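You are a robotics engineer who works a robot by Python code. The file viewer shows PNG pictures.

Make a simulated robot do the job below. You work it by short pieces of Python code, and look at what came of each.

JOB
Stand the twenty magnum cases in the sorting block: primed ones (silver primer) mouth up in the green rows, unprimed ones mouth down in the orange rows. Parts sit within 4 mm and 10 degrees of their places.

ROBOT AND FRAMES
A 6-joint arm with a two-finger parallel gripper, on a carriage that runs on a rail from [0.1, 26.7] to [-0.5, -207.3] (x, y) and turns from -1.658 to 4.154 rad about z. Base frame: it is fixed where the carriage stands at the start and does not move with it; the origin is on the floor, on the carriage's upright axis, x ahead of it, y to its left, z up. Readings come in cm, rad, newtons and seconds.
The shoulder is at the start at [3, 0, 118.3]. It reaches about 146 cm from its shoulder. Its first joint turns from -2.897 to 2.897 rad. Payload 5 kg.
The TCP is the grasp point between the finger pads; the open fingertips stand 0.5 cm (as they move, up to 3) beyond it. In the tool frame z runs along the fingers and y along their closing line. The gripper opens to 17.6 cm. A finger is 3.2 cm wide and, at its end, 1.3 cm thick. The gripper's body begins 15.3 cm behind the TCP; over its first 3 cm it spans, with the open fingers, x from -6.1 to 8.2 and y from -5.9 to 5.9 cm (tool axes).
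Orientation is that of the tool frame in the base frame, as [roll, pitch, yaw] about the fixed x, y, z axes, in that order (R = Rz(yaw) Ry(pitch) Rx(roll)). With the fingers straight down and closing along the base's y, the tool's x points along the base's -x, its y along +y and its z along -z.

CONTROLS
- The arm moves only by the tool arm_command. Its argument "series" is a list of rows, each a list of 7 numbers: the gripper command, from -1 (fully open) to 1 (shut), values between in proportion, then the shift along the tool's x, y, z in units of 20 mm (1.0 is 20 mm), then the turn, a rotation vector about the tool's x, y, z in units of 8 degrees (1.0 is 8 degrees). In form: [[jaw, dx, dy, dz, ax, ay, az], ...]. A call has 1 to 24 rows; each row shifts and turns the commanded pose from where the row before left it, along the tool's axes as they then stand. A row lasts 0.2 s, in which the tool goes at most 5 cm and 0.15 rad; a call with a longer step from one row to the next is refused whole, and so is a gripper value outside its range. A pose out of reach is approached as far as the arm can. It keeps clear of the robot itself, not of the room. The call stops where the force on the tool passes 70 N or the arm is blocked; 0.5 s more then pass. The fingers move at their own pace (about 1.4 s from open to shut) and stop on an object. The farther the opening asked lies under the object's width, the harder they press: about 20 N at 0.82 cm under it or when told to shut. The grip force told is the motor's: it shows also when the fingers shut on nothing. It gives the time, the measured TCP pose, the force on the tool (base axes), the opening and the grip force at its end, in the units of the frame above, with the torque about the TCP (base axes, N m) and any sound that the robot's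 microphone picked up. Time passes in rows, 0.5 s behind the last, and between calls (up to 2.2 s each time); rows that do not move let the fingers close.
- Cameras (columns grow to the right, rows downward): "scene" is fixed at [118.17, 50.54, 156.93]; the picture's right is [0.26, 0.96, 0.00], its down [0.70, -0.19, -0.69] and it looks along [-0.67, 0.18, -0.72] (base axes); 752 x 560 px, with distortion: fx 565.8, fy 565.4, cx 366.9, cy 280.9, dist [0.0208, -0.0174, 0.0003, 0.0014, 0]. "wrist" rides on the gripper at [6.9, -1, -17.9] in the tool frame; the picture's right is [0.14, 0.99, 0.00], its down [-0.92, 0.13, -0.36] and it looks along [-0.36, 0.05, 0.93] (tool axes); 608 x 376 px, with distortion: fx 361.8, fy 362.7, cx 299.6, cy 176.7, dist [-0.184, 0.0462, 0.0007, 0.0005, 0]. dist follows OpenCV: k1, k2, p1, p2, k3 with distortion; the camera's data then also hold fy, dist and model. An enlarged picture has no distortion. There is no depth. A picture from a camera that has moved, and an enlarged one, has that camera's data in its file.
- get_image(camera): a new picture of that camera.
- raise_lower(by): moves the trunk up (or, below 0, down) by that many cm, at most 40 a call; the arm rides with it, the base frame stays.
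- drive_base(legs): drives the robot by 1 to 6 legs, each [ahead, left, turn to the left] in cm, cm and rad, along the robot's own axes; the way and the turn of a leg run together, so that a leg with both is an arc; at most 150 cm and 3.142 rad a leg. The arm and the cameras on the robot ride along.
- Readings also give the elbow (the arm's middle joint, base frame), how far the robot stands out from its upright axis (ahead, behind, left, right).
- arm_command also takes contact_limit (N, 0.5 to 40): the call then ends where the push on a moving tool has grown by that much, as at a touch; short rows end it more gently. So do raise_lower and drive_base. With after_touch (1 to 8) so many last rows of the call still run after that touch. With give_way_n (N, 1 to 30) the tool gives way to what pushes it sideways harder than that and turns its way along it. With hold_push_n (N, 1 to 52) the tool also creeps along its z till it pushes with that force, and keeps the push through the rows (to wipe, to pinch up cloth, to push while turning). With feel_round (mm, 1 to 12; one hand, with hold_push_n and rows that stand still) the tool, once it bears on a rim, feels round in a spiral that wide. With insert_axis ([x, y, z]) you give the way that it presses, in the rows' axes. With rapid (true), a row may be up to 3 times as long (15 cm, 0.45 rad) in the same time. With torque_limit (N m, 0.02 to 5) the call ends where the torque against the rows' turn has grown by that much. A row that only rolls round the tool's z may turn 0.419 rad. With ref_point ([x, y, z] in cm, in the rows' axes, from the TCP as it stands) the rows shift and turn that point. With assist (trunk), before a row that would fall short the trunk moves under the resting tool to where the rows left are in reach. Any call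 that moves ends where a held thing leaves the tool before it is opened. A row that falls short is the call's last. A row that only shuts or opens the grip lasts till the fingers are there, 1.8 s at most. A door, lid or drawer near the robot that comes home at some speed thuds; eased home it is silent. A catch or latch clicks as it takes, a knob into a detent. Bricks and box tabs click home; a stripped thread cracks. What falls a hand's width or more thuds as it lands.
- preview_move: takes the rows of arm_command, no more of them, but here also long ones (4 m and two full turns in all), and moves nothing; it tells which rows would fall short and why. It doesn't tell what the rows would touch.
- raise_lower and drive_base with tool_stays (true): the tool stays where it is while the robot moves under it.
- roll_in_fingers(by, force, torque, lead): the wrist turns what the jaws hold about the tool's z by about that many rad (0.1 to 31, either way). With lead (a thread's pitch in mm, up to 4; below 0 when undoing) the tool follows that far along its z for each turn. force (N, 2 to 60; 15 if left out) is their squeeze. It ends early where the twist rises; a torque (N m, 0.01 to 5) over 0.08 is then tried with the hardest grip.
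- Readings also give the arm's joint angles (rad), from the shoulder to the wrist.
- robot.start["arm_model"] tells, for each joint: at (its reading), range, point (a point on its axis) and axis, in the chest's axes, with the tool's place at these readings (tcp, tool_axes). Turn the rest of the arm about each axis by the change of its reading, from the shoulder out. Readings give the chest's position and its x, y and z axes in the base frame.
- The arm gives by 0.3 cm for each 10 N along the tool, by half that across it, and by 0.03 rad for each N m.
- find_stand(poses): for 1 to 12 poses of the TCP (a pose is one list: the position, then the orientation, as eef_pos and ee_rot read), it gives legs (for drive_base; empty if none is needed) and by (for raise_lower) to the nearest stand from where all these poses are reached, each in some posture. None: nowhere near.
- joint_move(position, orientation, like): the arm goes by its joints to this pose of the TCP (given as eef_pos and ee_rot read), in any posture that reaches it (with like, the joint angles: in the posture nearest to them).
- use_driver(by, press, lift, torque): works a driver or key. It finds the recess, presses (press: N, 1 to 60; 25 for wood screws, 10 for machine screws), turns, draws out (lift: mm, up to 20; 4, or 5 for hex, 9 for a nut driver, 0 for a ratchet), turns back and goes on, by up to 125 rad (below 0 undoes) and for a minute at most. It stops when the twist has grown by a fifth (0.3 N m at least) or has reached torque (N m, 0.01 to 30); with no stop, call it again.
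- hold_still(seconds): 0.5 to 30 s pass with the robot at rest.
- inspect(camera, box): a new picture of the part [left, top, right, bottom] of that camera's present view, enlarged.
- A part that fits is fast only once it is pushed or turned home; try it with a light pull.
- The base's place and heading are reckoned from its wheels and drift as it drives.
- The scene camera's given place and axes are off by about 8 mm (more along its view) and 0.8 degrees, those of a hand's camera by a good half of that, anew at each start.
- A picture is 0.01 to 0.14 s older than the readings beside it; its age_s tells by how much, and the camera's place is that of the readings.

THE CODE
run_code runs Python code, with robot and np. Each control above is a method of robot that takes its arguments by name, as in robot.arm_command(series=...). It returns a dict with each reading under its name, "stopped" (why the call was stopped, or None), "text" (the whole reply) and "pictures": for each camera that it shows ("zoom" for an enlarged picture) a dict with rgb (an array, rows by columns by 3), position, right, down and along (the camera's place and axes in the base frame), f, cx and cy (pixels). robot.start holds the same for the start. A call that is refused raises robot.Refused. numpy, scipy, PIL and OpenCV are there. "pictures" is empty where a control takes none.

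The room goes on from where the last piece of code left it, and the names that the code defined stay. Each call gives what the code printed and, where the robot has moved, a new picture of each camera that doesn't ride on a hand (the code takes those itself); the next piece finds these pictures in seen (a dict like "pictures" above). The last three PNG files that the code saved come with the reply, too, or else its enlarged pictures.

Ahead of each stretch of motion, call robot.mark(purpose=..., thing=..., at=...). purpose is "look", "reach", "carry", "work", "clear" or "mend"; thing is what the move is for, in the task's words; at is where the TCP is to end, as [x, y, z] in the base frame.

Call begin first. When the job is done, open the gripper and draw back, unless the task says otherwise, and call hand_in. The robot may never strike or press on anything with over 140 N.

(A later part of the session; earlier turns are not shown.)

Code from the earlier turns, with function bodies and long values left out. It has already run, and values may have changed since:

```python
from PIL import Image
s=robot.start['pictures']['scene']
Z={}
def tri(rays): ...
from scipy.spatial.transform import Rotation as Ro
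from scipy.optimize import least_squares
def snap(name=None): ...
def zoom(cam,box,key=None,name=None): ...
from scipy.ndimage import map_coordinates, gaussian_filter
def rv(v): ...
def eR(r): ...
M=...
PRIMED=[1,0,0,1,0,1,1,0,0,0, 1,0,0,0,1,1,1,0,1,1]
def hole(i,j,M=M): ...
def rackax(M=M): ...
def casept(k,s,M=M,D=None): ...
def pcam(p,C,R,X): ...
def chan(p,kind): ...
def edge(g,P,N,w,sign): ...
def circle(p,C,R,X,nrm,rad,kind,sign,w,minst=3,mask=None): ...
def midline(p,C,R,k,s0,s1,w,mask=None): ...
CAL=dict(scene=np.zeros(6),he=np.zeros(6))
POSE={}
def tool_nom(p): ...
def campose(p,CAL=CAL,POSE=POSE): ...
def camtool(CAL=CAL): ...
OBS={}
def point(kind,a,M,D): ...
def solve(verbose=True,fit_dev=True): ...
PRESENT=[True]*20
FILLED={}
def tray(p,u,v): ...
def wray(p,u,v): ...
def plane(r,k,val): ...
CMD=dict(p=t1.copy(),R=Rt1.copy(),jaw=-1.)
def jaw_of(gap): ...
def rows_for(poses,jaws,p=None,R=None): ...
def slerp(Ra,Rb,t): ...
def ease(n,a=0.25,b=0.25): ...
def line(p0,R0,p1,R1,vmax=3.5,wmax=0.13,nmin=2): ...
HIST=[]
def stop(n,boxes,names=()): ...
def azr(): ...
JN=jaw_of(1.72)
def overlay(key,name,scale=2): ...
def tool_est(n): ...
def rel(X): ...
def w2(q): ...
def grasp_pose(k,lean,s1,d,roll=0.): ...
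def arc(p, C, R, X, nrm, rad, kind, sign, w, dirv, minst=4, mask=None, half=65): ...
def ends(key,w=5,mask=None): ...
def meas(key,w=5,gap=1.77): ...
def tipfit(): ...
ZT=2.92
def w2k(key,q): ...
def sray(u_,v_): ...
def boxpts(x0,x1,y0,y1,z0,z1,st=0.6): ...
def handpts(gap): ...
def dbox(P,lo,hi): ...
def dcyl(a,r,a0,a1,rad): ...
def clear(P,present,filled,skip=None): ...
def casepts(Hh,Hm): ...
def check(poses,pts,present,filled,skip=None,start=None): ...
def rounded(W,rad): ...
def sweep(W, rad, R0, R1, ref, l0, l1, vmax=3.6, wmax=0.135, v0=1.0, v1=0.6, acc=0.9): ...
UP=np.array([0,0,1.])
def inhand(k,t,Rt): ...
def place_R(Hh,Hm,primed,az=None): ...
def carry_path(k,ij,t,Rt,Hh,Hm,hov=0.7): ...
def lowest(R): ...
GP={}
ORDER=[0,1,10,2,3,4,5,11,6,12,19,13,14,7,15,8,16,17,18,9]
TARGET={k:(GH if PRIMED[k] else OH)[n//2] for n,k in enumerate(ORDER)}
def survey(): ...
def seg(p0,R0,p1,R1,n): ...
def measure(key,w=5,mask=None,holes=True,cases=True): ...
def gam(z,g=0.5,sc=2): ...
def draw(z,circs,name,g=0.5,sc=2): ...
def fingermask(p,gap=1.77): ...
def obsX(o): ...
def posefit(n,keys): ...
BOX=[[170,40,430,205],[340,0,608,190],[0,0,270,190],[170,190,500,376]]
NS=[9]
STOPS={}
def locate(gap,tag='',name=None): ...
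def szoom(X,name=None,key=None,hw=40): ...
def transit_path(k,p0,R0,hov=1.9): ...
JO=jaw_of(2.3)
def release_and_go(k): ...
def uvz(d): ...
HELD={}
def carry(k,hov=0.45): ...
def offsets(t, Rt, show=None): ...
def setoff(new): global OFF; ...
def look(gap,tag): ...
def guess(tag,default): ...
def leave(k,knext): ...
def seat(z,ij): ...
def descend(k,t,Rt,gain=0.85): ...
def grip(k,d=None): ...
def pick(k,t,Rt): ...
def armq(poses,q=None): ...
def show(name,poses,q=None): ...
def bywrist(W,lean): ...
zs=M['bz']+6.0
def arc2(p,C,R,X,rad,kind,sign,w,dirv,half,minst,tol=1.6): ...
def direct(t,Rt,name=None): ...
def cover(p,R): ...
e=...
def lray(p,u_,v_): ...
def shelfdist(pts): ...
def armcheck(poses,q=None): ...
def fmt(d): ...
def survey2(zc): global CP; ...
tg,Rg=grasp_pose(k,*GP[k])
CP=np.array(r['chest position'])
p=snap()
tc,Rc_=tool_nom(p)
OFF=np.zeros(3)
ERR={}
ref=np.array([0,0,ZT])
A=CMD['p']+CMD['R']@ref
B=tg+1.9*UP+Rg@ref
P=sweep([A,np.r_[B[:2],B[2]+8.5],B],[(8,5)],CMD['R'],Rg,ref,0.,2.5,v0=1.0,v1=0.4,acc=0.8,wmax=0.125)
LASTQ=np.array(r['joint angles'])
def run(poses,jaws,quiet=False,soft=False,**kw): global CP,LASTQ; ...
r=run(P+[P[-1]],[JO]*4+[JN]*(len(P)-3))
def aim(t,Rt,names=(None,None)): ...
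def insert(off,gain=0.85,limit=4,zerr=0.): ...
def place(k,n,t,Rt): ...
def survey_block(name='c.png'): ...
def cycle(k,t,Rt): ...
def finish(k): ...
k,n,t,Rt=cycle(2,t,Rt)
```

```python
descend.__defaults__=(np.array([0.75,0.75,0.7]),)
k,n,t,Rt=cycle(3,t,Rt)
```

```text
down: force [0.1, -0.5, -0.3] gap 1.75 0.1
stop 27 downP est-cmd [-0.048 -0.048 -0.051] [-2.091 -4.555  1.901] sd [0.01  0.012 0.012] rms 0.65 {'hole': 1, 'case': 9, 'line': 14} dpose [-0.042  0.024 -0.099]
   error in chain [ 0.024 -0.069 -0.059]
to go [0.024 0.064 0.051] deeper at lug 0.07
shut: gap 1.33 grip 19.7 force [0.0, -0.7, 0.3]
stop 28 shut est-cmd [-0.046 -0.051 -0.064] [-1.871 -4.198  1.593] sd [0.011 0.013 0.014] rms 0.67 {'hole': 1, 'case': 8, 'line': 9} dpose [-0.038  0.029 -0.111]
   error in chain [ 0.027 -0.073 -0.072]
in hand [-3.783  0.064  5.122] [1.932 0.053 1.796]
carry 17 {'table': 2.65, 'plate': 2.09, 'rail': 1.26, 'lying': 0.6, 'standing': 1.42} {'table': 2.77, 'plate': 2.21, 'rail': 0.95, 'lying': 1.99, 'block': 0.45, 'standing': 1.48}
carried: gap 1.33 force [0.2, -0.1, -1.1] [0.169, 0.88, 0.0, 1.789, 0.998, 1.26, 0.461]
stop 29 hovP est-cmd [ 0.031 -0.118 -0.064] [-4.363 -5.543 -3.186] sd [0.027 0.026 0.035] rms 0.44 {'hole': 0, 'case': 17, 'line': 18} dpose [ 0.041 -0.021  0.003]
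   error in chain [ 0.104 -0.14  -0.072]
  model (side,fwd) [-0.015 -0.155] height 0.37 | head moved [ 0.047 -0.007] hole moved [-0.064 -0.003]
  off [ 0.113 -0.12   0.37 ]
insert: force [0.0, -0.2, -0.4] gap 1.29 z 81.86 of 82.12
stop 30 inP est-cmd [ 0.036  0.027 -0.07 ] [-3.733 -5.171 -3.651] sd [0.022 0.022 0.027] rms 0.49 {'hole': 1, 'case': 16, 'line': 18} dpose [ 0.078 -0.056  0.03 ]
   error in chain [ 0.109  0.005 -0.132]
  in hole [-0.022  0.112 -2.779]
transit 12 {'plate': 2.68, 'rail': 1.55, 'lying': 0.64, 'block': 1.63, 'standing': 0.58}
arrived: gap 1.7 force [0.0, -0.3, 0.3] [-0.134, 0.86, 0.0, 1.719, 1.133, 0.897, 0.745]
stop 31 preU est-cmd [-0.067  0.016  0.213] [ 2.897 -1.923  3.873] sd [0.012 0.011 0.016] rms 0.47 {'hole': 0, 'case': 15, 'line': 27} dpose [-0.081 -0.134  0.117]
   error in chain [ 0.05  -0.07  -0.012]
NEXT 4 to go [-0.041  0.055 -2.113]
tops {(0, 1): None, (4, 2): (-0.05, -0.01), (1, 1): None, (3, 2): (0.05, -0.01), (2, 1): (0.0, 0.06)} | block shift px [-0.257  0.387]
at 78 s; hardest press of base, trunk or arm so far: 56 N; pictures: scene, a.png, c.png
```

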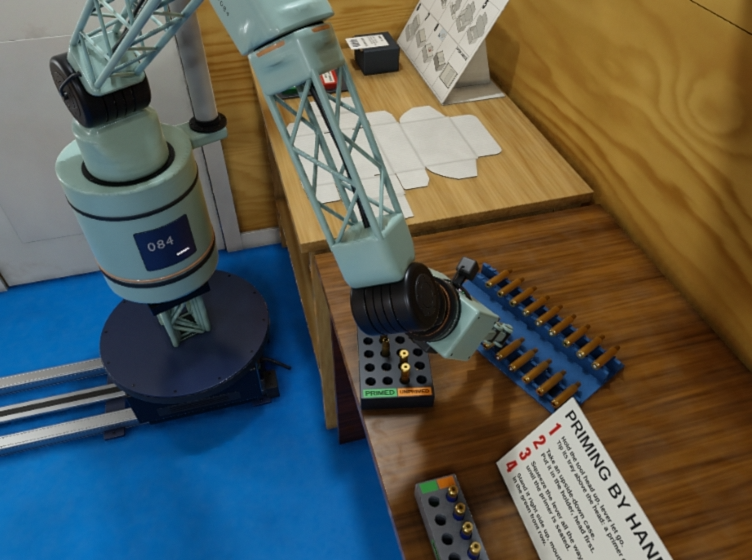

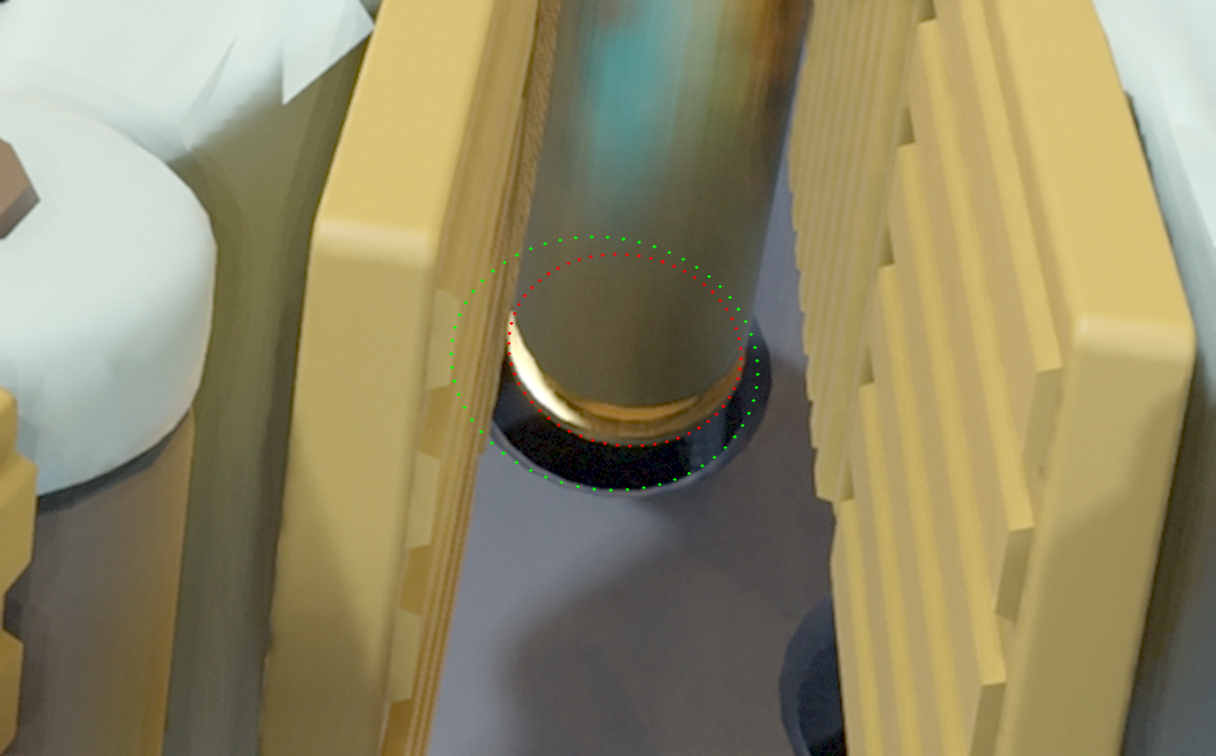

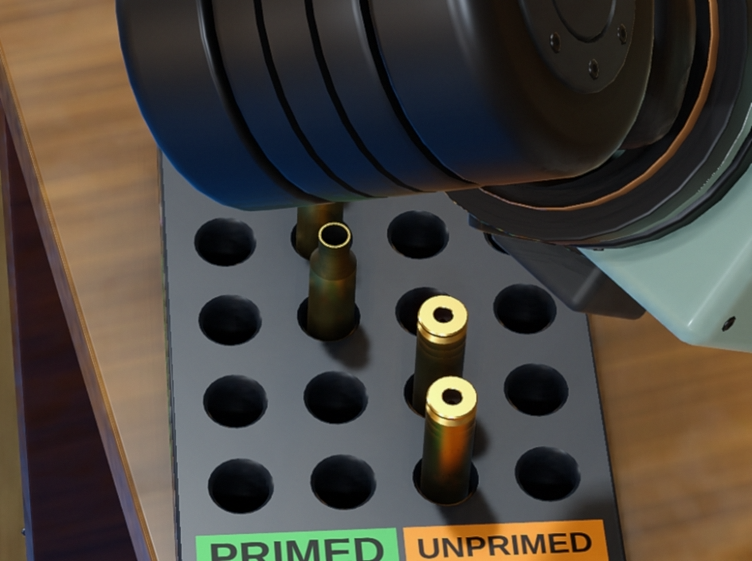

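```python
def place(k,n,t,Rt):
    tag='UP'[PRIMED[k]];off=aim(t,Rt,('a.png','b.png'));print('  off',off)
    assert np.linalg.norm(off[:2])<0.45 and 0.1<off[2]<0.9
    def relax(n):
        L=ERR.get('in'+tag,[])[-3:]+ERR.get('down'+'PU'[PRIMED[k]],[])[-1:]
        return np.clip(0.55*(np.mean(L,0)-STOPS[n]['E']),-.1,.1)
    dr=relax(n)
    if PRIMED[k] and np.linalg.norm((off+dr)[:2])>0.22:
        p1=CMD['p']-np.r_[(off+dr)[:2],0]-max(off[2]-0.3,0)*UP;run([(p1,CMD['R'])]*2,1.,quiet=True)
        n,t,Rt=look(1.32,'hov2'+tag);off=aim(t,Rt,('a.png','b.png'));print('  off',off);dr=relax(n)
    r=insert(off+np.r_[dr[:2],0],gain=1.,zerr=STOPS[n]['e'][2]+dr[2])
    if r['stopped']:
        n,t,Rt=locate(1.32,'touch');CMD['p'][2]=t[2];return False,(n,t,Rt)
    n,t,Rt=look(1.32,'in'+tag);X=hole(*TARGET[k]);bot=t+Rt@(HELD['Hh'] if PRIMED[k] else HELD['Hm'])-X;print('  in hole',bot)
    assert bot[2]<-1.4 and np.linalg.norm(bot[:2])<0.25 and 1.2<r['finger_gap']<1.42
    return True,(n,t,Rt)
k,n,t,Rt=cycle(4,t,Rt)
```

```text
down: force [0.8, -0.4, -0.2] gap 1.7 0.1
stop 32 downU est-cmd [ 0.004 -0.1   -0.011] [ 2.166 -2.126  3.468] sd [0.011 0.011 0.015] rms 0.48 {'hole': 0, 'case': 13, 'line': 20} dpose [-0.    -0.001  0.003]
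   error in chain [ 0.071 -0.174 -0.086]
to go [0.094 0.037 0.011] deeper at lug 0.10
shut: gap 1.3 grip 19.9 force [-0.3, 0.1, -0.2]
stop 33 shut est-cmd [ 0.012 -0.053 -0.01 ] [ 1.66  -1.526  4.149] sd [0.012 0.011 0.016] rms 0.38 {'hole': 0, 'case': 13, 'line': 17} dpose [0.02  0.017 0.018]
   error in chain [ 0.079 -0.126 -0.086]
in hand [-2.447  0.014  1.039] [ 2.224 -0.002  5.719]
carry 17 {'table': 2.73, 'plate': 2.17, 'rail': 1.1, 'lying': 0.57, 'block': 2.87, 'standing': 1.42} {'table': 2.79, 'plate': 2.23, 'rail': 0.97, 'lying': 1.97, 'block': 0.46, 'standing': 1.48}
carried: gap 1.3 force [0.1, 0.8, 0.2] [-0.593, 0.819, 0.0, 1.728, -0.824, 1.117, 2.529]
stop 34 hovU est-cmd [ 0.079 -0.037  0.082] [-1.649 -6.852  2.647] sd [0.012 0.017 0.015] rms 0.28 {'hole': 16, 'case': 0, 'line': 0} dpose [-0.135  0.055 -0.045]
   error in chain [ 0.163 -0.106  0.015]
  top-hole [ 0.077 -0.032  7.158] low-hole [ 0.122 -0.043  0.545] | scene [0.023 0.019 0.   ] wrist top [0.029 0.004 0.037] wrist low None
  off [ 0.125 -0.031  0.545]
insert: force [-0.5, 0.6, -1.1] gap 1.3 z 82.37 of 82.46
stop 35 inU est-cmd [ 0.068  0.049 -0.027] [-3.504 -5.368  0.909] sd [0.021 0.049 0.038] rms 0.86 {'hole': 4, 'case': 0, 'line': 0} dpose [0.046 0.07  0.04 ]
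   error in chain [ 0.152 -0.02  -0.035]
  in hole [ 0.033  0.031 -2.134]
transit 11 {'plate': 2.66, 'rail': 1.74, 'lying': 0.67, 'block': 1.88, 'standing': 0.47}
arrived: gap 1.72 force [0.0, -0.4, -0.3] [-0.607, 1.012, 0.0, 1.185, -0.466, 1.272, 2.334]
stop 36 preP est-cmd [ 0.036 -0.088 -0.064] [-6.437 -3.828  2.229] sd [0.014 0.016 0.013] rms 0.94 {'hole': 0, 'case': 7, 'line': 19} dpose [-0.011 -0.064  0.023]
   error in chain [ 0.1   -0.092 -0.039]
NEXT 5 to go [ 0.095  0.002 -1.836]
tops {(0, 1): (0.01, -0.06), (4, 2): (-0.05, -0.01), (1, 1): (0.05, -0.1), (3, 2): (0.05, -0.01), (2, 1): (0.0, 0.06), (2, 2): (0.06, -0.03)} | block shift px [-0.145  0.383]
at 90 s; hardest press of base, trunk or arm so far: 56 N; pictures: scene, a.png, b.png, c.png
```

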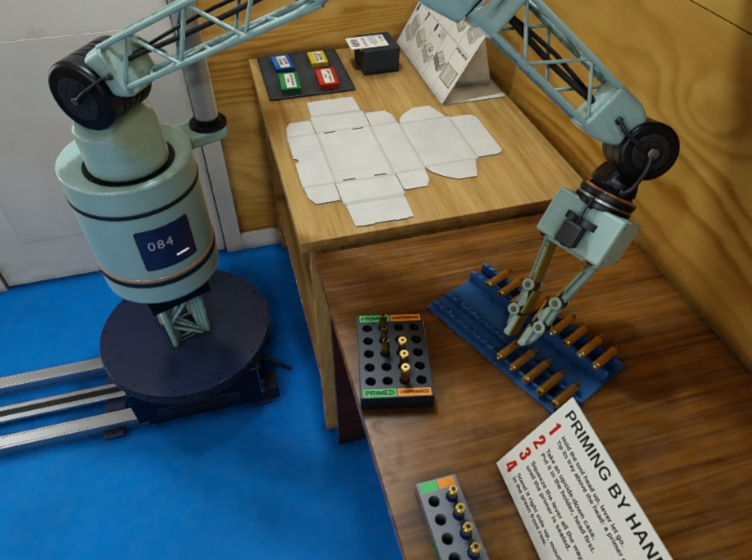

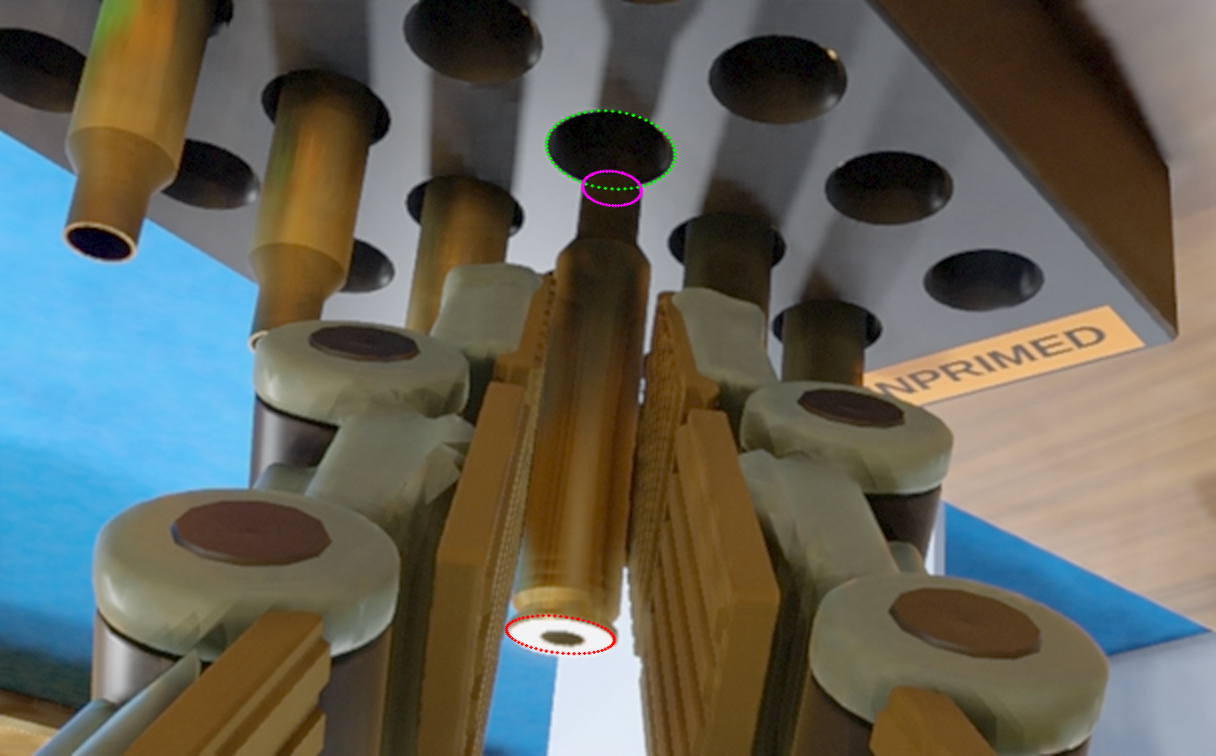

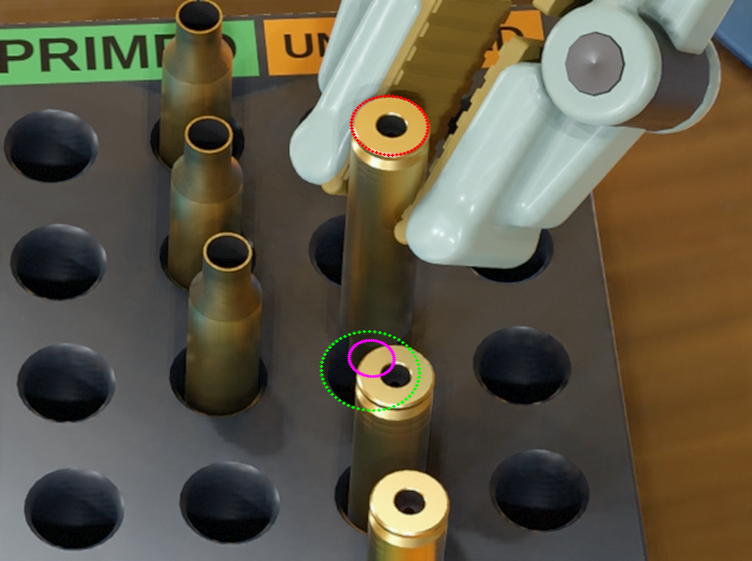

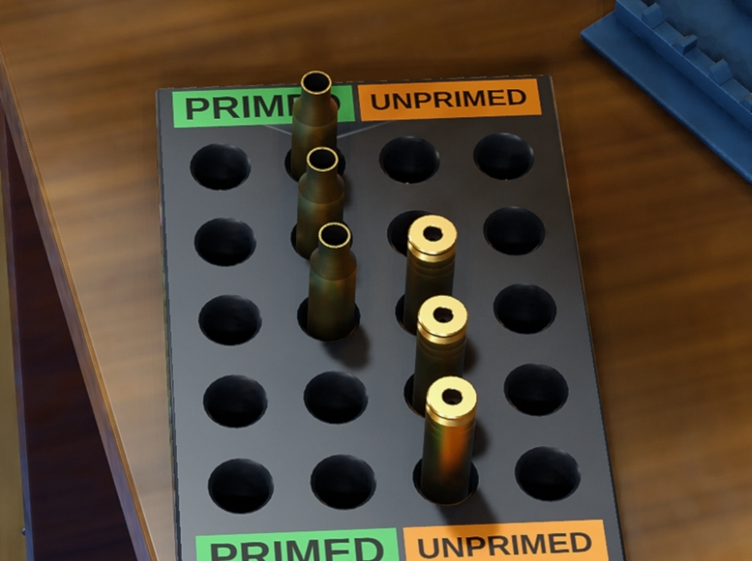

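```python
PINP=np.array([2.05,1.65,-2.38,1.76,-7.19,0.,0.])  # x, y1, z1, y2, z2, dz per gap, spare
def pins(gap,side,par=None):
    x,y1,z1,y2,z2,dz,dx=PINP if par is None else par
    return np.array([[side*x+dx,s*(gap/2+y),z+dz*(1.75-gap)] for y,z in ((y1,z1),(y2,z2)) for s in (-1,1)])
def findpins(z,t,Rt,gap,w=7):
    C,R=campose(z);dv=(C-t)/np.linalg.norm(C-t);c=dv@Rt[:,0];side=np.sign(c);out=[]
    if abs(c)<0.3: return out
    for i,X in enumerate(pins(gap,side)):
        Xw=t+Rt@X;q=pcam(z,C,R,Xw)[0]
        if not(25<q[0]<z['rgb'].shape[1]-25 and 25<q[1]<z['rgb'].shape[0]-25): continue
        o=circle12(z,C,R,Xw,Rt[:,0],w)
        if o is not None: out.append((i,side,o[0],o[1]))
    return out
def circle12(p,C,R,X,nrm,w,rad=.6):
    if '_gr' not in p:
        a=p['rgb'].astype(float);p['_gr']=gaussian_filter((a[...,1]-a[...,0])*1.5+a[...,1]*.25,0.8)
    e1=np.cross(nrm,[0.3,0.1,0.9]);e1/=np.linalg.norm(e1);e2=np.cross(nrm,e1);th=np.linspace(0,2*np.pi,48,endpoint=False)
    P0=pcam(p,C,R,X+rad*(np.outer(np.cos(th),e1)+np.outer(np.sin(th),e2)));c=pcam(p,C,R,X)[0]
    T=np.roll(P0,-1,0)-np.roll(P0,1,0);N=np.c_[T[:,1],-T[:,0]];N/=np.linalg.norm(N,axis=1)[:,None];N*=np.sign(((P0-c)*N).sum(1))[:,None];sh=np.zeros(2);sc=0
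    for ww in (w,4,3):
        off,st,ok=edge(p['_gr'],P0+sh+sc*(P0-c),N,ww,1);ok&=st>6
        if ok.sum()<40: return None
        A=np.c_[N,((P0-c)*N).sum(1)][ok];b=off[ok];wt=np.ones(len(b))
        for it in range(6):
            x=np.linalg.lstsq(A*wt[:,None],b*wt,rcond=None)[0];res=A@x-b;wt=1/np.sqrt(1+(res/0.8)**2)
        sh+=x[:2];sc+=x[2]
    if (np.abs(res)<1.2).sum()<38 or abs(sc)>.15: return None
    return c+sh,rad*(1+sc)
Z['g36']=szoom(t,None,hw=45);PO=[]
for key,m,gap in (('g2',2,1.77),('g3',3,1.77),('g4',4,1.77),('g5',5,1.32),('g6',6,1.32),('g7',7,1.32),('g8',8,1.31),('g9',9,1.31),('g10',10,1.74),('g13',13,1.33),('g15',15,1.74),('g36',36,1.72)):
    tt,RR=tool_est(m);f=findpins(Z[key],tt,RR,gap);print(key,[(i,int(s),round(float(rr),2)) for i,s,q,rr in f]);PO+=[(key,tt,RR,gap,i,s,q) for i,s,q,rr in f]
def fp(x): 
    out=[]
    for key,tt,RR,gap,i,s,q in PO:
        C,R=campose(Z[key]);X=tt+RR@pins(gap,s,x)[i];out.append((pcam(Z[key],C,R,X)[0]-q)*np.linalg.norm(X-C)/Z[key]['f'])
    return np.r_[np.concatenate(out),(x-PINP)*.05]
s=least_squares(fp,PINP);PINP=s.x;print(PINP);e=s.fun[:-7].reshape(-1,2)
for key in sorted({a[0] for a in PO}): print(key,np.mean([e[i] for i,a in enumerate(PO) if a[0]==key],0))
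# depth of the standing cases from two views
zs=szoom(hole(2,1.5)+1.5*UP,None,hw=62)
for ij in FILLED:
    pr=ij[1]<2;X=hole(*ij)+3.66*UP;o=circle(zs,*campose(zs),X,UP,.37 if pr else .25,'lum',1,8);ds=[]
    for key in [k_ for m in (24,25,29,30,31,32,34,35) for k_ in STOPS[m]['keys']]:
        p=Z[key];C,R=campose(p)
        if ij not in p['filled'] or (X-C)@R[:,2]<3: continue
        q=pcam(p,C,R,X)[0]
        if not(20<q[0]<588 and 20<q[1]<358): continue
        ow=circle(p,C,R,X,UP,.37 if pr else .25,'lum',1,5,mask=fingermask(p,1.3))
        if ow is not None and abs(ow[1]-(.37 if pr else .25))<.04: ds.append(round(float(tri([wray(zs,*o[0]),wray(p,*ow[0])])[0][2]-M['bz']),2))
    print(ij,ds)
```

```text
g2 []
g3 []
g4 []
g5 []
g6 []
g7 []
g8 []
g9 []
g10 []
g13 []
g15 []
g36 []
Traceback (most recent call last):
  File "code54", line 37, in <module>
    s=least_squares(fp,PINP);PINP=s.x;print(PINP);e=s.fun[:-7].reshape(-1,2)
  File "code54", line 36, in fp
    return np.r_[np.concatenate(out),(x-PINP)*.05]
                 ~~~~~~~~~~~~~~^^^^^
ValueError: need at least one array to concatenate
at 90 s; hardest press of base, trunk or arm so far: 56 N; pictures: 312_zoom.png
```

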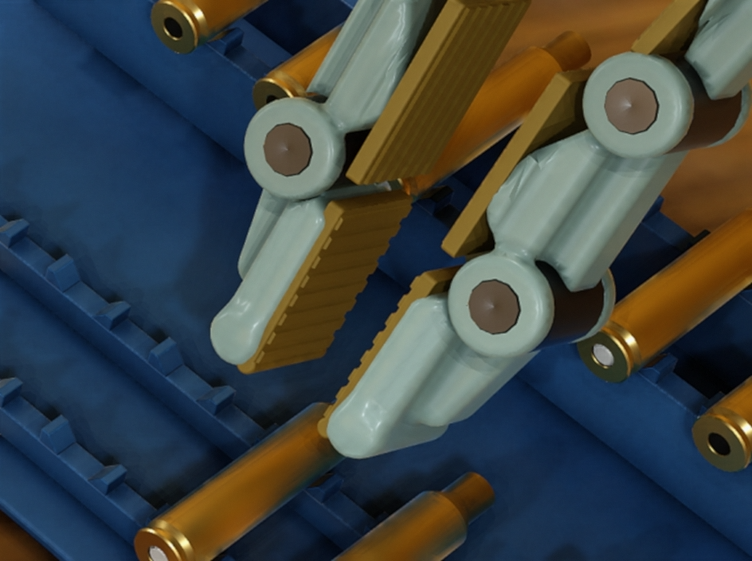

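```python
z=Z['g36'];C,R=campose(z);print(pcam(z,C,R,t+pins(1.72,-1)@Rt.T),z['f']/np.linalg.norm(t-C))
for q in ((287,149),(494,307),(631,105)):
    o,d=wray(z,*q);print([plane((Rt.T@(o-t),Rt.T@d),0,x) for x in (-1.8,-2.05)])
for key,q in (('g6',(400,245)),('g6',(234,133)),('g6',(270,290)),('g6',(93,165))):
    tt,RR=tool_est(6);o,d=wray(Z[key],*q);print([plane((RR.T@(o-tt),RR.T@d),0,x) for x in (1.8,2.05)])
print([[plane(tray(Z['s2_2'],a/2-.25,b/2-.25),0,x) for x in (1.8,2.05)] for a,b in ((300,165),(916,247))])
```

```text
[[299.994 125.95 ]
 [495.358 273.735]
 [416.048 -72.518]
 [627.892  78.927]] 46.6339156702935
[array([-1.8  , -2.584, -1.724]), array([-2.05 , -2.488, -1.816])]
[array([-1.8  ,  2.767, -1.718]), array([-2.05 ,  2.848, -1.809])]
[array([-1.8  ,  2.867, -6.725]), array([-2.05 ,  2.948, -6.802])]
[array([ 1.8  ,  2.506, -1.937]), array([ 2.05 ,  2.758, -2.436])]
[array([ 1.8  , -2.336, -1.963]), array([ 2.05 , -2.051, -2.462])]
[array([ 1.8  ,  2.694, -7.006]), array([ 2.05 ,  2.945, -7.472])]
[array([ 1.8  , -2.404, -6.954]), array([ 2.05 , -2.118, -7.42 ])]
[[array([ 1.8  , -2.601, -1.934]), array([ 2.05 , -2.493, -2.799])], [array([ 1.8  ,  2.651, -1.927]), array([ 2.05 ,  2.469, -2.792])]]
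at 90 s; hardest press of base, trunk or arm so far: 56 N; pictures: none, as the robot has not moved
```

```python
PINP=np.array([1.8,1.77,-1.82,1.9,-6.85,0.,0.]);PO=[]
for key,m,gap in (('g2',2,1.77),('g3',3,1.77),('g4',4,1.77),('g5',5,1.32),('g6',6,1.32),('g7',7,1.32),('g8',8,1.31),('g9',9,1.31),('g10',10,1.74),('g13',13,1.33),('g15',15,1.74),('g36',36,1.72)):
    tt,RR=tool_est(m);f=findpins(Z[key],tt,RR,gap,w=9);print(key,[(i,int(s),round(float(rr),2)) for i,s,q,rr in f]);PO+=[(key,tt,RR,gap,i,s,q) for i,s,q,rr in f]
s=least_squares(fp,PINP);PINP=s.x;print(PINP);e=s.fun[:-7].reshape(-1,2)
for key in sorted({a[0] for a in PO}): print(key,np.mean([e[i] for i,a in enumerate(PO) if a[0]==key],0))
zs=szoom(hole(2,1.5)+1.5*UP,None,hw=62)
for ij in FILLED:
    pr=ij[1]<2;X=hole(*ij)+3.66*UP;o=circle(zs,*campose(zs),X,UP,.37 if pr else .25,'lum',1,8);ds=[]
    for key in [k_ for m in (24,25,29,30,31,32,34,35) for k_ in STOPS[m]['keys']]:
        p=Z[key];C,R=campose(p)
        if ij not in p['filled'] or (X-C)@R[:,2]<3: continue
        q=pcam(p,C,R,X)[0]
        if not(20<q[0]<588 and 20<q[1]<358): continue
        ow=circle(p,C,R,X,UP,.37 if pr else .25,'lum',1,5,mask=fingermask(p,1.3))
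        if ow is not None and abs(ow[1]-(.37 if pr else .25))<.04: ds.append(round(float(tri([wray(zs,*o[0]),wray(p,*ow[0])])[0][2]-M['bz']),2))
    print(ij,ds)
Image.fromarray(Z['s29']['rgb']).resize((1216,752),Image.BICUBIC).save('a.png')
```

```text
g2 [(0, -1, 0.55), (1, -1, 0.54)]
g3 [(0, -1, 0.54), (1, -1, 0.54)]
g4 [(0, -1, 0.54), (1, -1, 0.54)]
g5 [(0, -1, 0.54), (1, -1, 0.54)]
g6 [(0, 1, 0.55), (1, 1, 0.55), (2, 1, 0.55), (3, 1, 0.55)]
g7 [(0, 1, 0.55), (1, 1, 0.55), (2, 1, 0.55), (3, 1, 0.55)]
g8 [(0, 1, 0.55), (1, 1, 0.55), (2, 1, 0.55), (3, 1, 0.55)]
g9 [(0, 1, 0.55), (1, 1, 0.55), (3, 1, 0.55)]
g10 []
g13 []
g15 []
g36 [(0, -1, 0.54)]
[ 1.673  1.771 -1.679  1.884 -6.672 -0.142  0.006]
g2 [ 0.004 -0.047]
g3 [0.006 0.023]
g36 [-0.002 -0.006]
g4 [-0.019  0.023]
g5 [-0.016  0.008]
g6 [ 0.001 -0.001]
g7 [0.008 0.008]
g8 [-0.014 -0.002]
g9 [-0.01  -0.013]
(0, 1) [3.7, 3.71, 3.69, 3.68, 3.7, 3.69, 3.69, 3.7, 3.71, 3.71]
(4, 2) [3.65, 3.65]
(1, 1) [3.7, 3.7, 3.7, 3.7, 3.68, 3.67]
(3, 2) [3.66, 3.65]
(2, 1) []
(2, 2) []
at 90 s; hardest press of base, trunk or arm so far: 56 N; pictures: a.png
```

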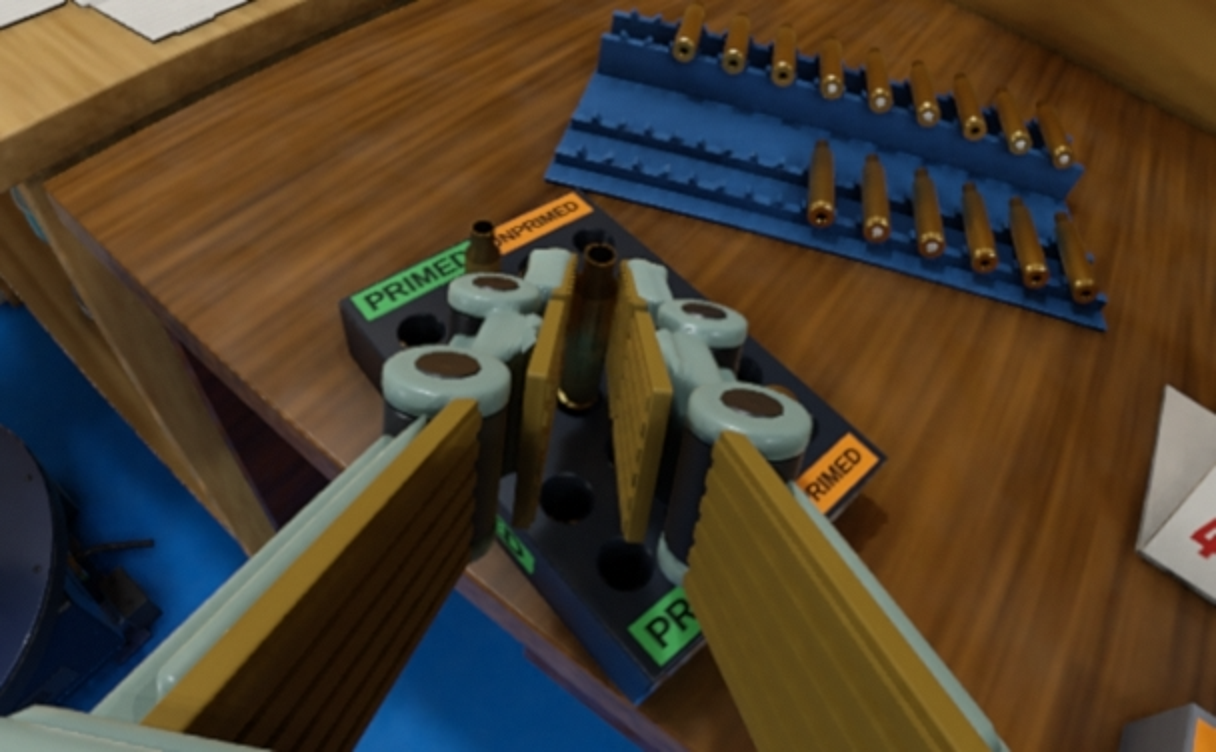

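```python
circle12.__defaults__=(.55,)
TOPS={};TOPZ=lambda ij:3.695 if ij[1]<2 else 3.655
def survey_block(name='c.png'):
    z=szoom(hole(2,1.5)+1.5*UP,name,hw=62);C,R=campose(z);out={}
    for ij in FILLED:
        pr=ij[1]<2;X=hole(*ij)+TOPZ(ij)*UP;o=circle(z,C,R,X,UP,.37 if pr else .25,'lum',1,8)
        if o is None or abs(o[1]-(.37 if pr else .25))>.06: out[ij]=None;continue
        T=plane(wray(z,*o[0]),2,X[2])
        if ij not in TOPS or np.linalg.norm(T-TOPS[ij])>0.04: out[ij]=tuple(float(x) for x in (T-X)[:2].round(2))
        TOPS[ij]=T
    hs=[(circle(z,C,R,hole(i,j),UP,.87,'log',1,5),pcam(z,C,R,hole(i,j))[0]) for i in range(5) for j in range(4) if (i,j) not in FILLED]
    hs=[a[0]-b for a,b in hs if a is not None]
    print('new or moved or hidden tops',out,'| block shift px',np.median(hs,0) if hs else None)
survey_block(None)
def obsX(o): return hole(*o[1]) if o[0]=='hole' else TOPS[o[1]] if o[0]=='top' else casept(o[1][0],M['L'] if o[1][1]<0 else o[1][1])
def tops_obs(key,w,gap):
    p=Z[key];C,R=campose(p);mk=fingermask(p,gap)
    for ij,X in TOPS.items():
        if (X-C)@R[:,2]<3: continue
        q=pcam(p,C,R,X)[0];rr=.37 if ij[1]<2 else .25
        if not(15<q[0]<593 and 15<q[1]<363): continue
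        o=circle(p,C,R,X,UP,rr,'lum',1,min(w,6),mask=mk)
        if o is not None and abs(o[1]-rr)<.04: OBS[key].append(('top',ij,o[0],None,0.3+0.012*p['f']/np.linalg.norm(X-C)))
def posefit(n,keys,zs=None,pn=(),gap=0):
    D=[(k,np.array([obsX(o) for o in OBS[k]]),np.array([o[2] for o in OBS[k]]),np.array([o[3] is not None for o in OBS[k]]),np.array([o[3] if o[3] is not None else (0,0) for o in OBS[k]],float),np.array([o[4] for o in OBS[k]])) for k in keys if OBS.get(k)]
    t0,R0=tool_nom(Z['s%d'%n]);Cs,Rs=campose(zs) if pn else (None,None)
    def f(x):
        out=[x/np.array([.08]*3+[.0016]*3)];E=[]
        for k,X,pix,ln,nn,sg in D:
            e=(pcam(Z[k],*campose(Z[k],CAL,{n:x}),X)-pix)/sg[:,None];E+=[e[~ln].ravel(),(e*nn).sum(1)[ln]]
        for i,s,q,_ in pn:
            X=t0+x[:3]+rv(x[3:])@R0@pins(gap,s)[i];E.append((pcam(zs,Cs,Rs,X)[0]-q)*np.linalg.norm(X-Cs)/zs['f']/0.025)
        if E: e=np.concatenate(E);out.append(np.sign(e)*np.sqrt(8*(np.sqrt(1+e*e/4)-1)))
        return np.concatenate(out)
    s=least_squares(f,POSE.get(n,np.zeros(6)),x_scale=[.1]*3+[.002]*3);POSE[n]=s.x
    return np.sqrt(np.diag(np.linalg.inv(s.jac.T@s.jac)))[:3],(np.sqrt(np.mean(s.fun[6:]**2)) if len(s.fun)>6 else 0)
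def locate(gap,tag='',name=None):
    NS[0]+=1;n=NS[0];p=snap();p['stop']=n;Z['s%d'%n]=p;keys=[]
    for i,b in enumerate(BOX):
        z=zoom('wrist',b,'s%d_%d'%(n,i));z['stop']=n;keys.append('s%d_%d'%(n,i))
    t,Rt=tool_est(n);zs=szoom(t-3.5*Rt[:,2],None,'p%d'%n,hw=50);g=1.73 if gap>1.5 else 1.315
    for w in (9,4):
        for k in keys: meas(k,w,gap);tops_obs(k,w,gap)
        pn=findpins(zs,*tool_est(n),g,w=9)
        sd,rms=posefit(n,keys,zs,pn,g)
    t,Rt=tool_est(n);cnt=[sum(1 for k in keys for o in OBS[k] if (o[0] if o[3] is None else 'line')==kd) for kd in ('hole','top','case','line')]+[len(pn)]
    e=t-CMD['p'];er=Ro.from_matrix(Rt@CMD['R'].T).as_rotvec()*1e3;STOPS[n]=dict(tag=tag,e=e,er=er,keys=keys,cmd=(CMD['p'].copy(),CMD['R'].copy()))
    print('stop',n,tag,'est-cmd',e,er.round(0),'sd',sd,'rms %.2f'%rms,'hole/top/end/line/pin',cnt,'dpose',POSE[n][:3].round(2))
    STOPS[n]['obs']={k:OBS.pop(k) for k in keys};assert rms<1.6 and np.abs(POSE[n][:3]).max()<0.35
    return n,t,Rt
def look(gap,tag):
    n,t,Rt=locate(gap,tag);E=STOPS[n]['e']+OFF;ERR.setdefault(tag,[]).append(E);STOPS[n]['E']=E;return n,t,Rt
n,t,Rt=locate(1.75,'recheck')
k,n,t,Rt=cycle(5,t,Rt)
```

```text
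new or moved or hidden tops {(0, 1): (0.04, -0.07), (4, 2): (-0.06, -0.01), (1, 1): (0.08, -0.1), (3, 2): (0.05, -0.01), (2, 1): (0.03, 0.05), (2, 2): (0.06, -0.03)} | block shift px [-0.177  0.375]
stop 37 recheck est-cmd [ 0.049 -0.089 -0.068] [-7. -3.  2.] sd [0.009 0.009 0.01 ] rms 1.07 hole/top/end/line/pin [0, 0, 7, 16, 4] dpose [ 0.   -0.07  0.02]
down: force [0.5, -0.6, -0.7] gap 1.72 0.1
stop 38 downP est-cmd [-0.065 -0.052 -0.071] [-6. -2.  2.] sd [0.007 0.008 0.008] rms 1.00 hole/top/end/line/pin [0, 1, 7, 13, 4] dpose [-0.09  0.07 -0.12]
to go [0.022 0.08  0.071] deeper at lug 0.08
shut: gap 1.29 grip 19.5 force [1.1, 0.2, 0.1]
stop 39 shut est-cmd [-0.064 -0.052  0.053] [-6. -2.  2.] sd [0.009 0.009 0.008] rms 0.85 hole/top/end/line/pin [0, 0, 6, 10, 4] dpose [-0.1  -0.03 -0.01]
in hand [-3.713  0.102  5.239] [1.992 0.078 1.895]
carry 17 {'table': 2.63, 'plate': 2.07, 'rail': 1.2, 'lying': 0.6, 'standing': 1.46} {'table': 2.61, 'plate': 2.05, 'rail': 0.8, 'lying': 1.96, 'block': 0.45, 'standing': 1.35}
carried: gap 1.26 force [1.1, 0.7, -0.7] [0.18, 0.899, 0.0, 1.719, 0.976, 1.288, 0.499]
stop 40 hovP est-cmd [-0.029  0.204  0.104] [-3. -6. -0.] sd [0.019 0.012 0.024] rms 0.66 hole/top/end/line/pin [4, 4, 12, 11, 4] dpose [ 0.06 -0.05 -0.  ]
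  model (side,fwd) [0.107 0.155] height 0.54 | head moved [ 0.088 -0.014] hole moved [0.063 0.01 ]
  off [0.087 0.222 0.539]
insert: force [-0.1, -0.1, 0.7] gap 1.26 z 82.1 of 82.12
stop 41 inP est-cmd [-0.08   0.163  0.015] [-1. -4. -0.] sd [0.011 0.011 0.014] rms 0.59 hole/top/end/line/pin [3, 11, 13, 13, 4] dpose [-0.01  0.    0.1 ]
  in hole [-0.152  0.016 -2.689]
transit 14 {'rail': 1.55, 'lying': 0.63, 'block': 1.77, 'standing': 0.62}
arrived: gap 1.72 force [-0.3, -0.1, 0.5] [-0.283, 0.771, 0.0, 1.904, 1.316, 0.796, 0.667]
stop 42 preU est-cmd [-0.341  0.176  0.235] [-2.  2.  3.] sd [0.038 0.074 0.046] rms 0.59 hole/top/end/line/pin [0, 0, 0, 5, 0] dpose [-0.12 -0.06  0.06]
NEXT 11 to go [-0.298  0.242 -2.135]
new or moved or hidden tops {(3, 1): (-0.07, 0.03)} | block shift px [-0.109  0.368]
at 102 s; hardest press of base, trunk or arm so far: 56 N; pictures: scene, a.png, c.png
```

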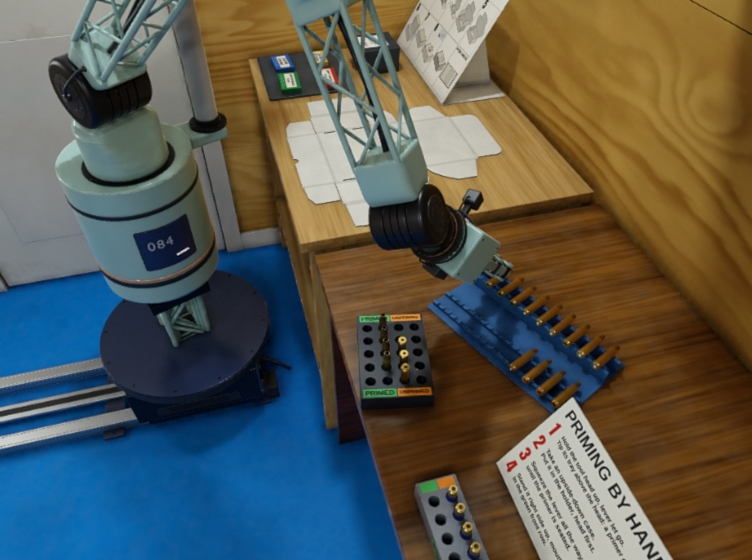

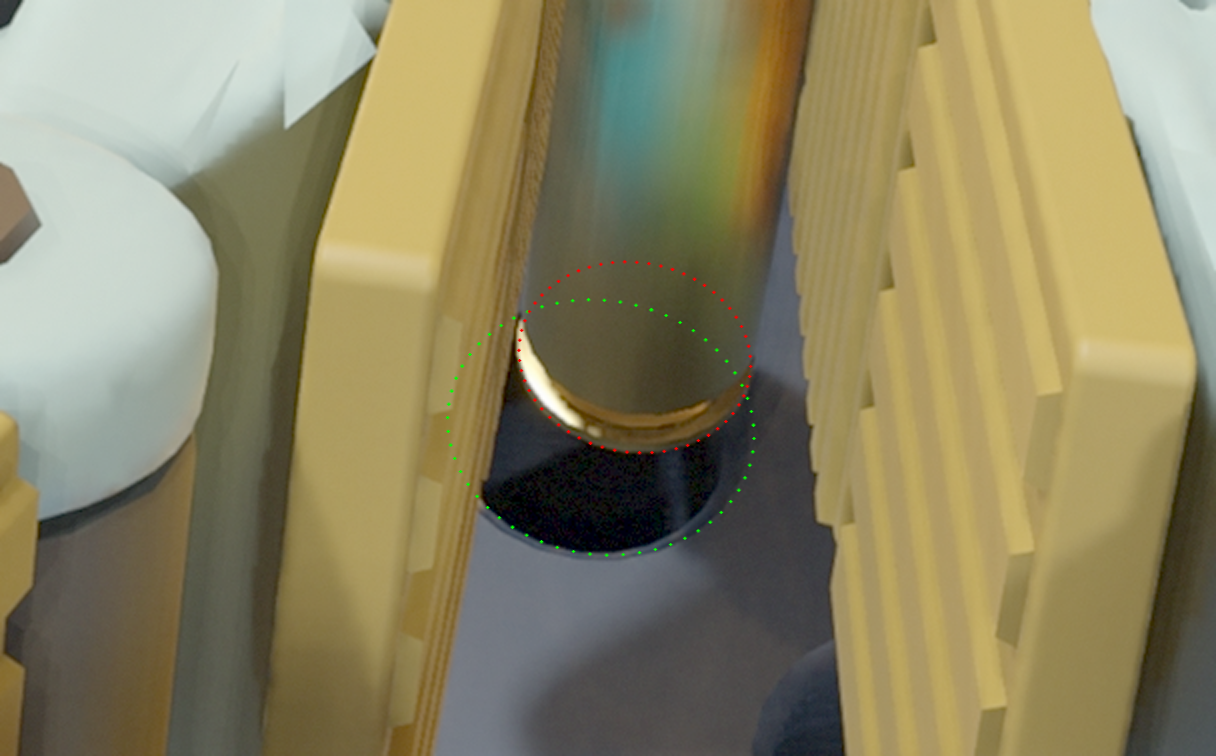

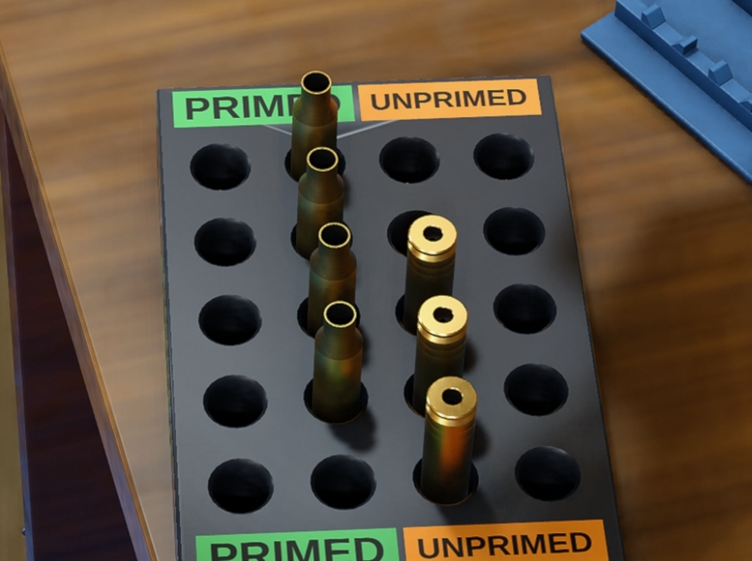

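```python
OBS.update(STOPS[n]['obs']);overlay('s%d_0'%n,'a.png');overlay('s%d_1'%n,'b.png');overlay('s%d_3'%n,'c.png')
for k_ in STOPS[n]['keys']: OBS.pop(k_)
for a,b in ERR.items(): print(a,np.array(b).round(2).tolist())
```

```text
preU [[0.12, -0.09, -0.22], [0.05, -0.07, -0.01], [-0.26, 0.1, 0.12]]
downU [[0.01, -0.06, -0.09], [0.07, -0.17, -0.09]]
shut [[0.01, -0.06, -0.09], [0.03, -0.07, -0.07], [0.08, -0.13, -0.09], [0.04, -0.12, 0.03]]
hovU [[0.08, -0.07, -0.07], [0.16, -0.11, 0.02]]
inU [[0.09, -0.03, 0.01], [0.15, -0.02, -0.03]]
preP [[0.06, -0.0, 0.03], [0.1, -0.09, -0.04]]
downP [[0.02, -0.07, -0.06], [0.04, -0.12, -0.09]]
hovP [[0.1, -0.14, -0.07], [0.07, 0.06, 0.03]]
inP [[0.11, 0.01, -0.13], [0.02, 0.02, -0.03]]
at 102 s; hardest press of base, trunk or arm so far: 56 N; pictures: a.png, b.png, c.png
```

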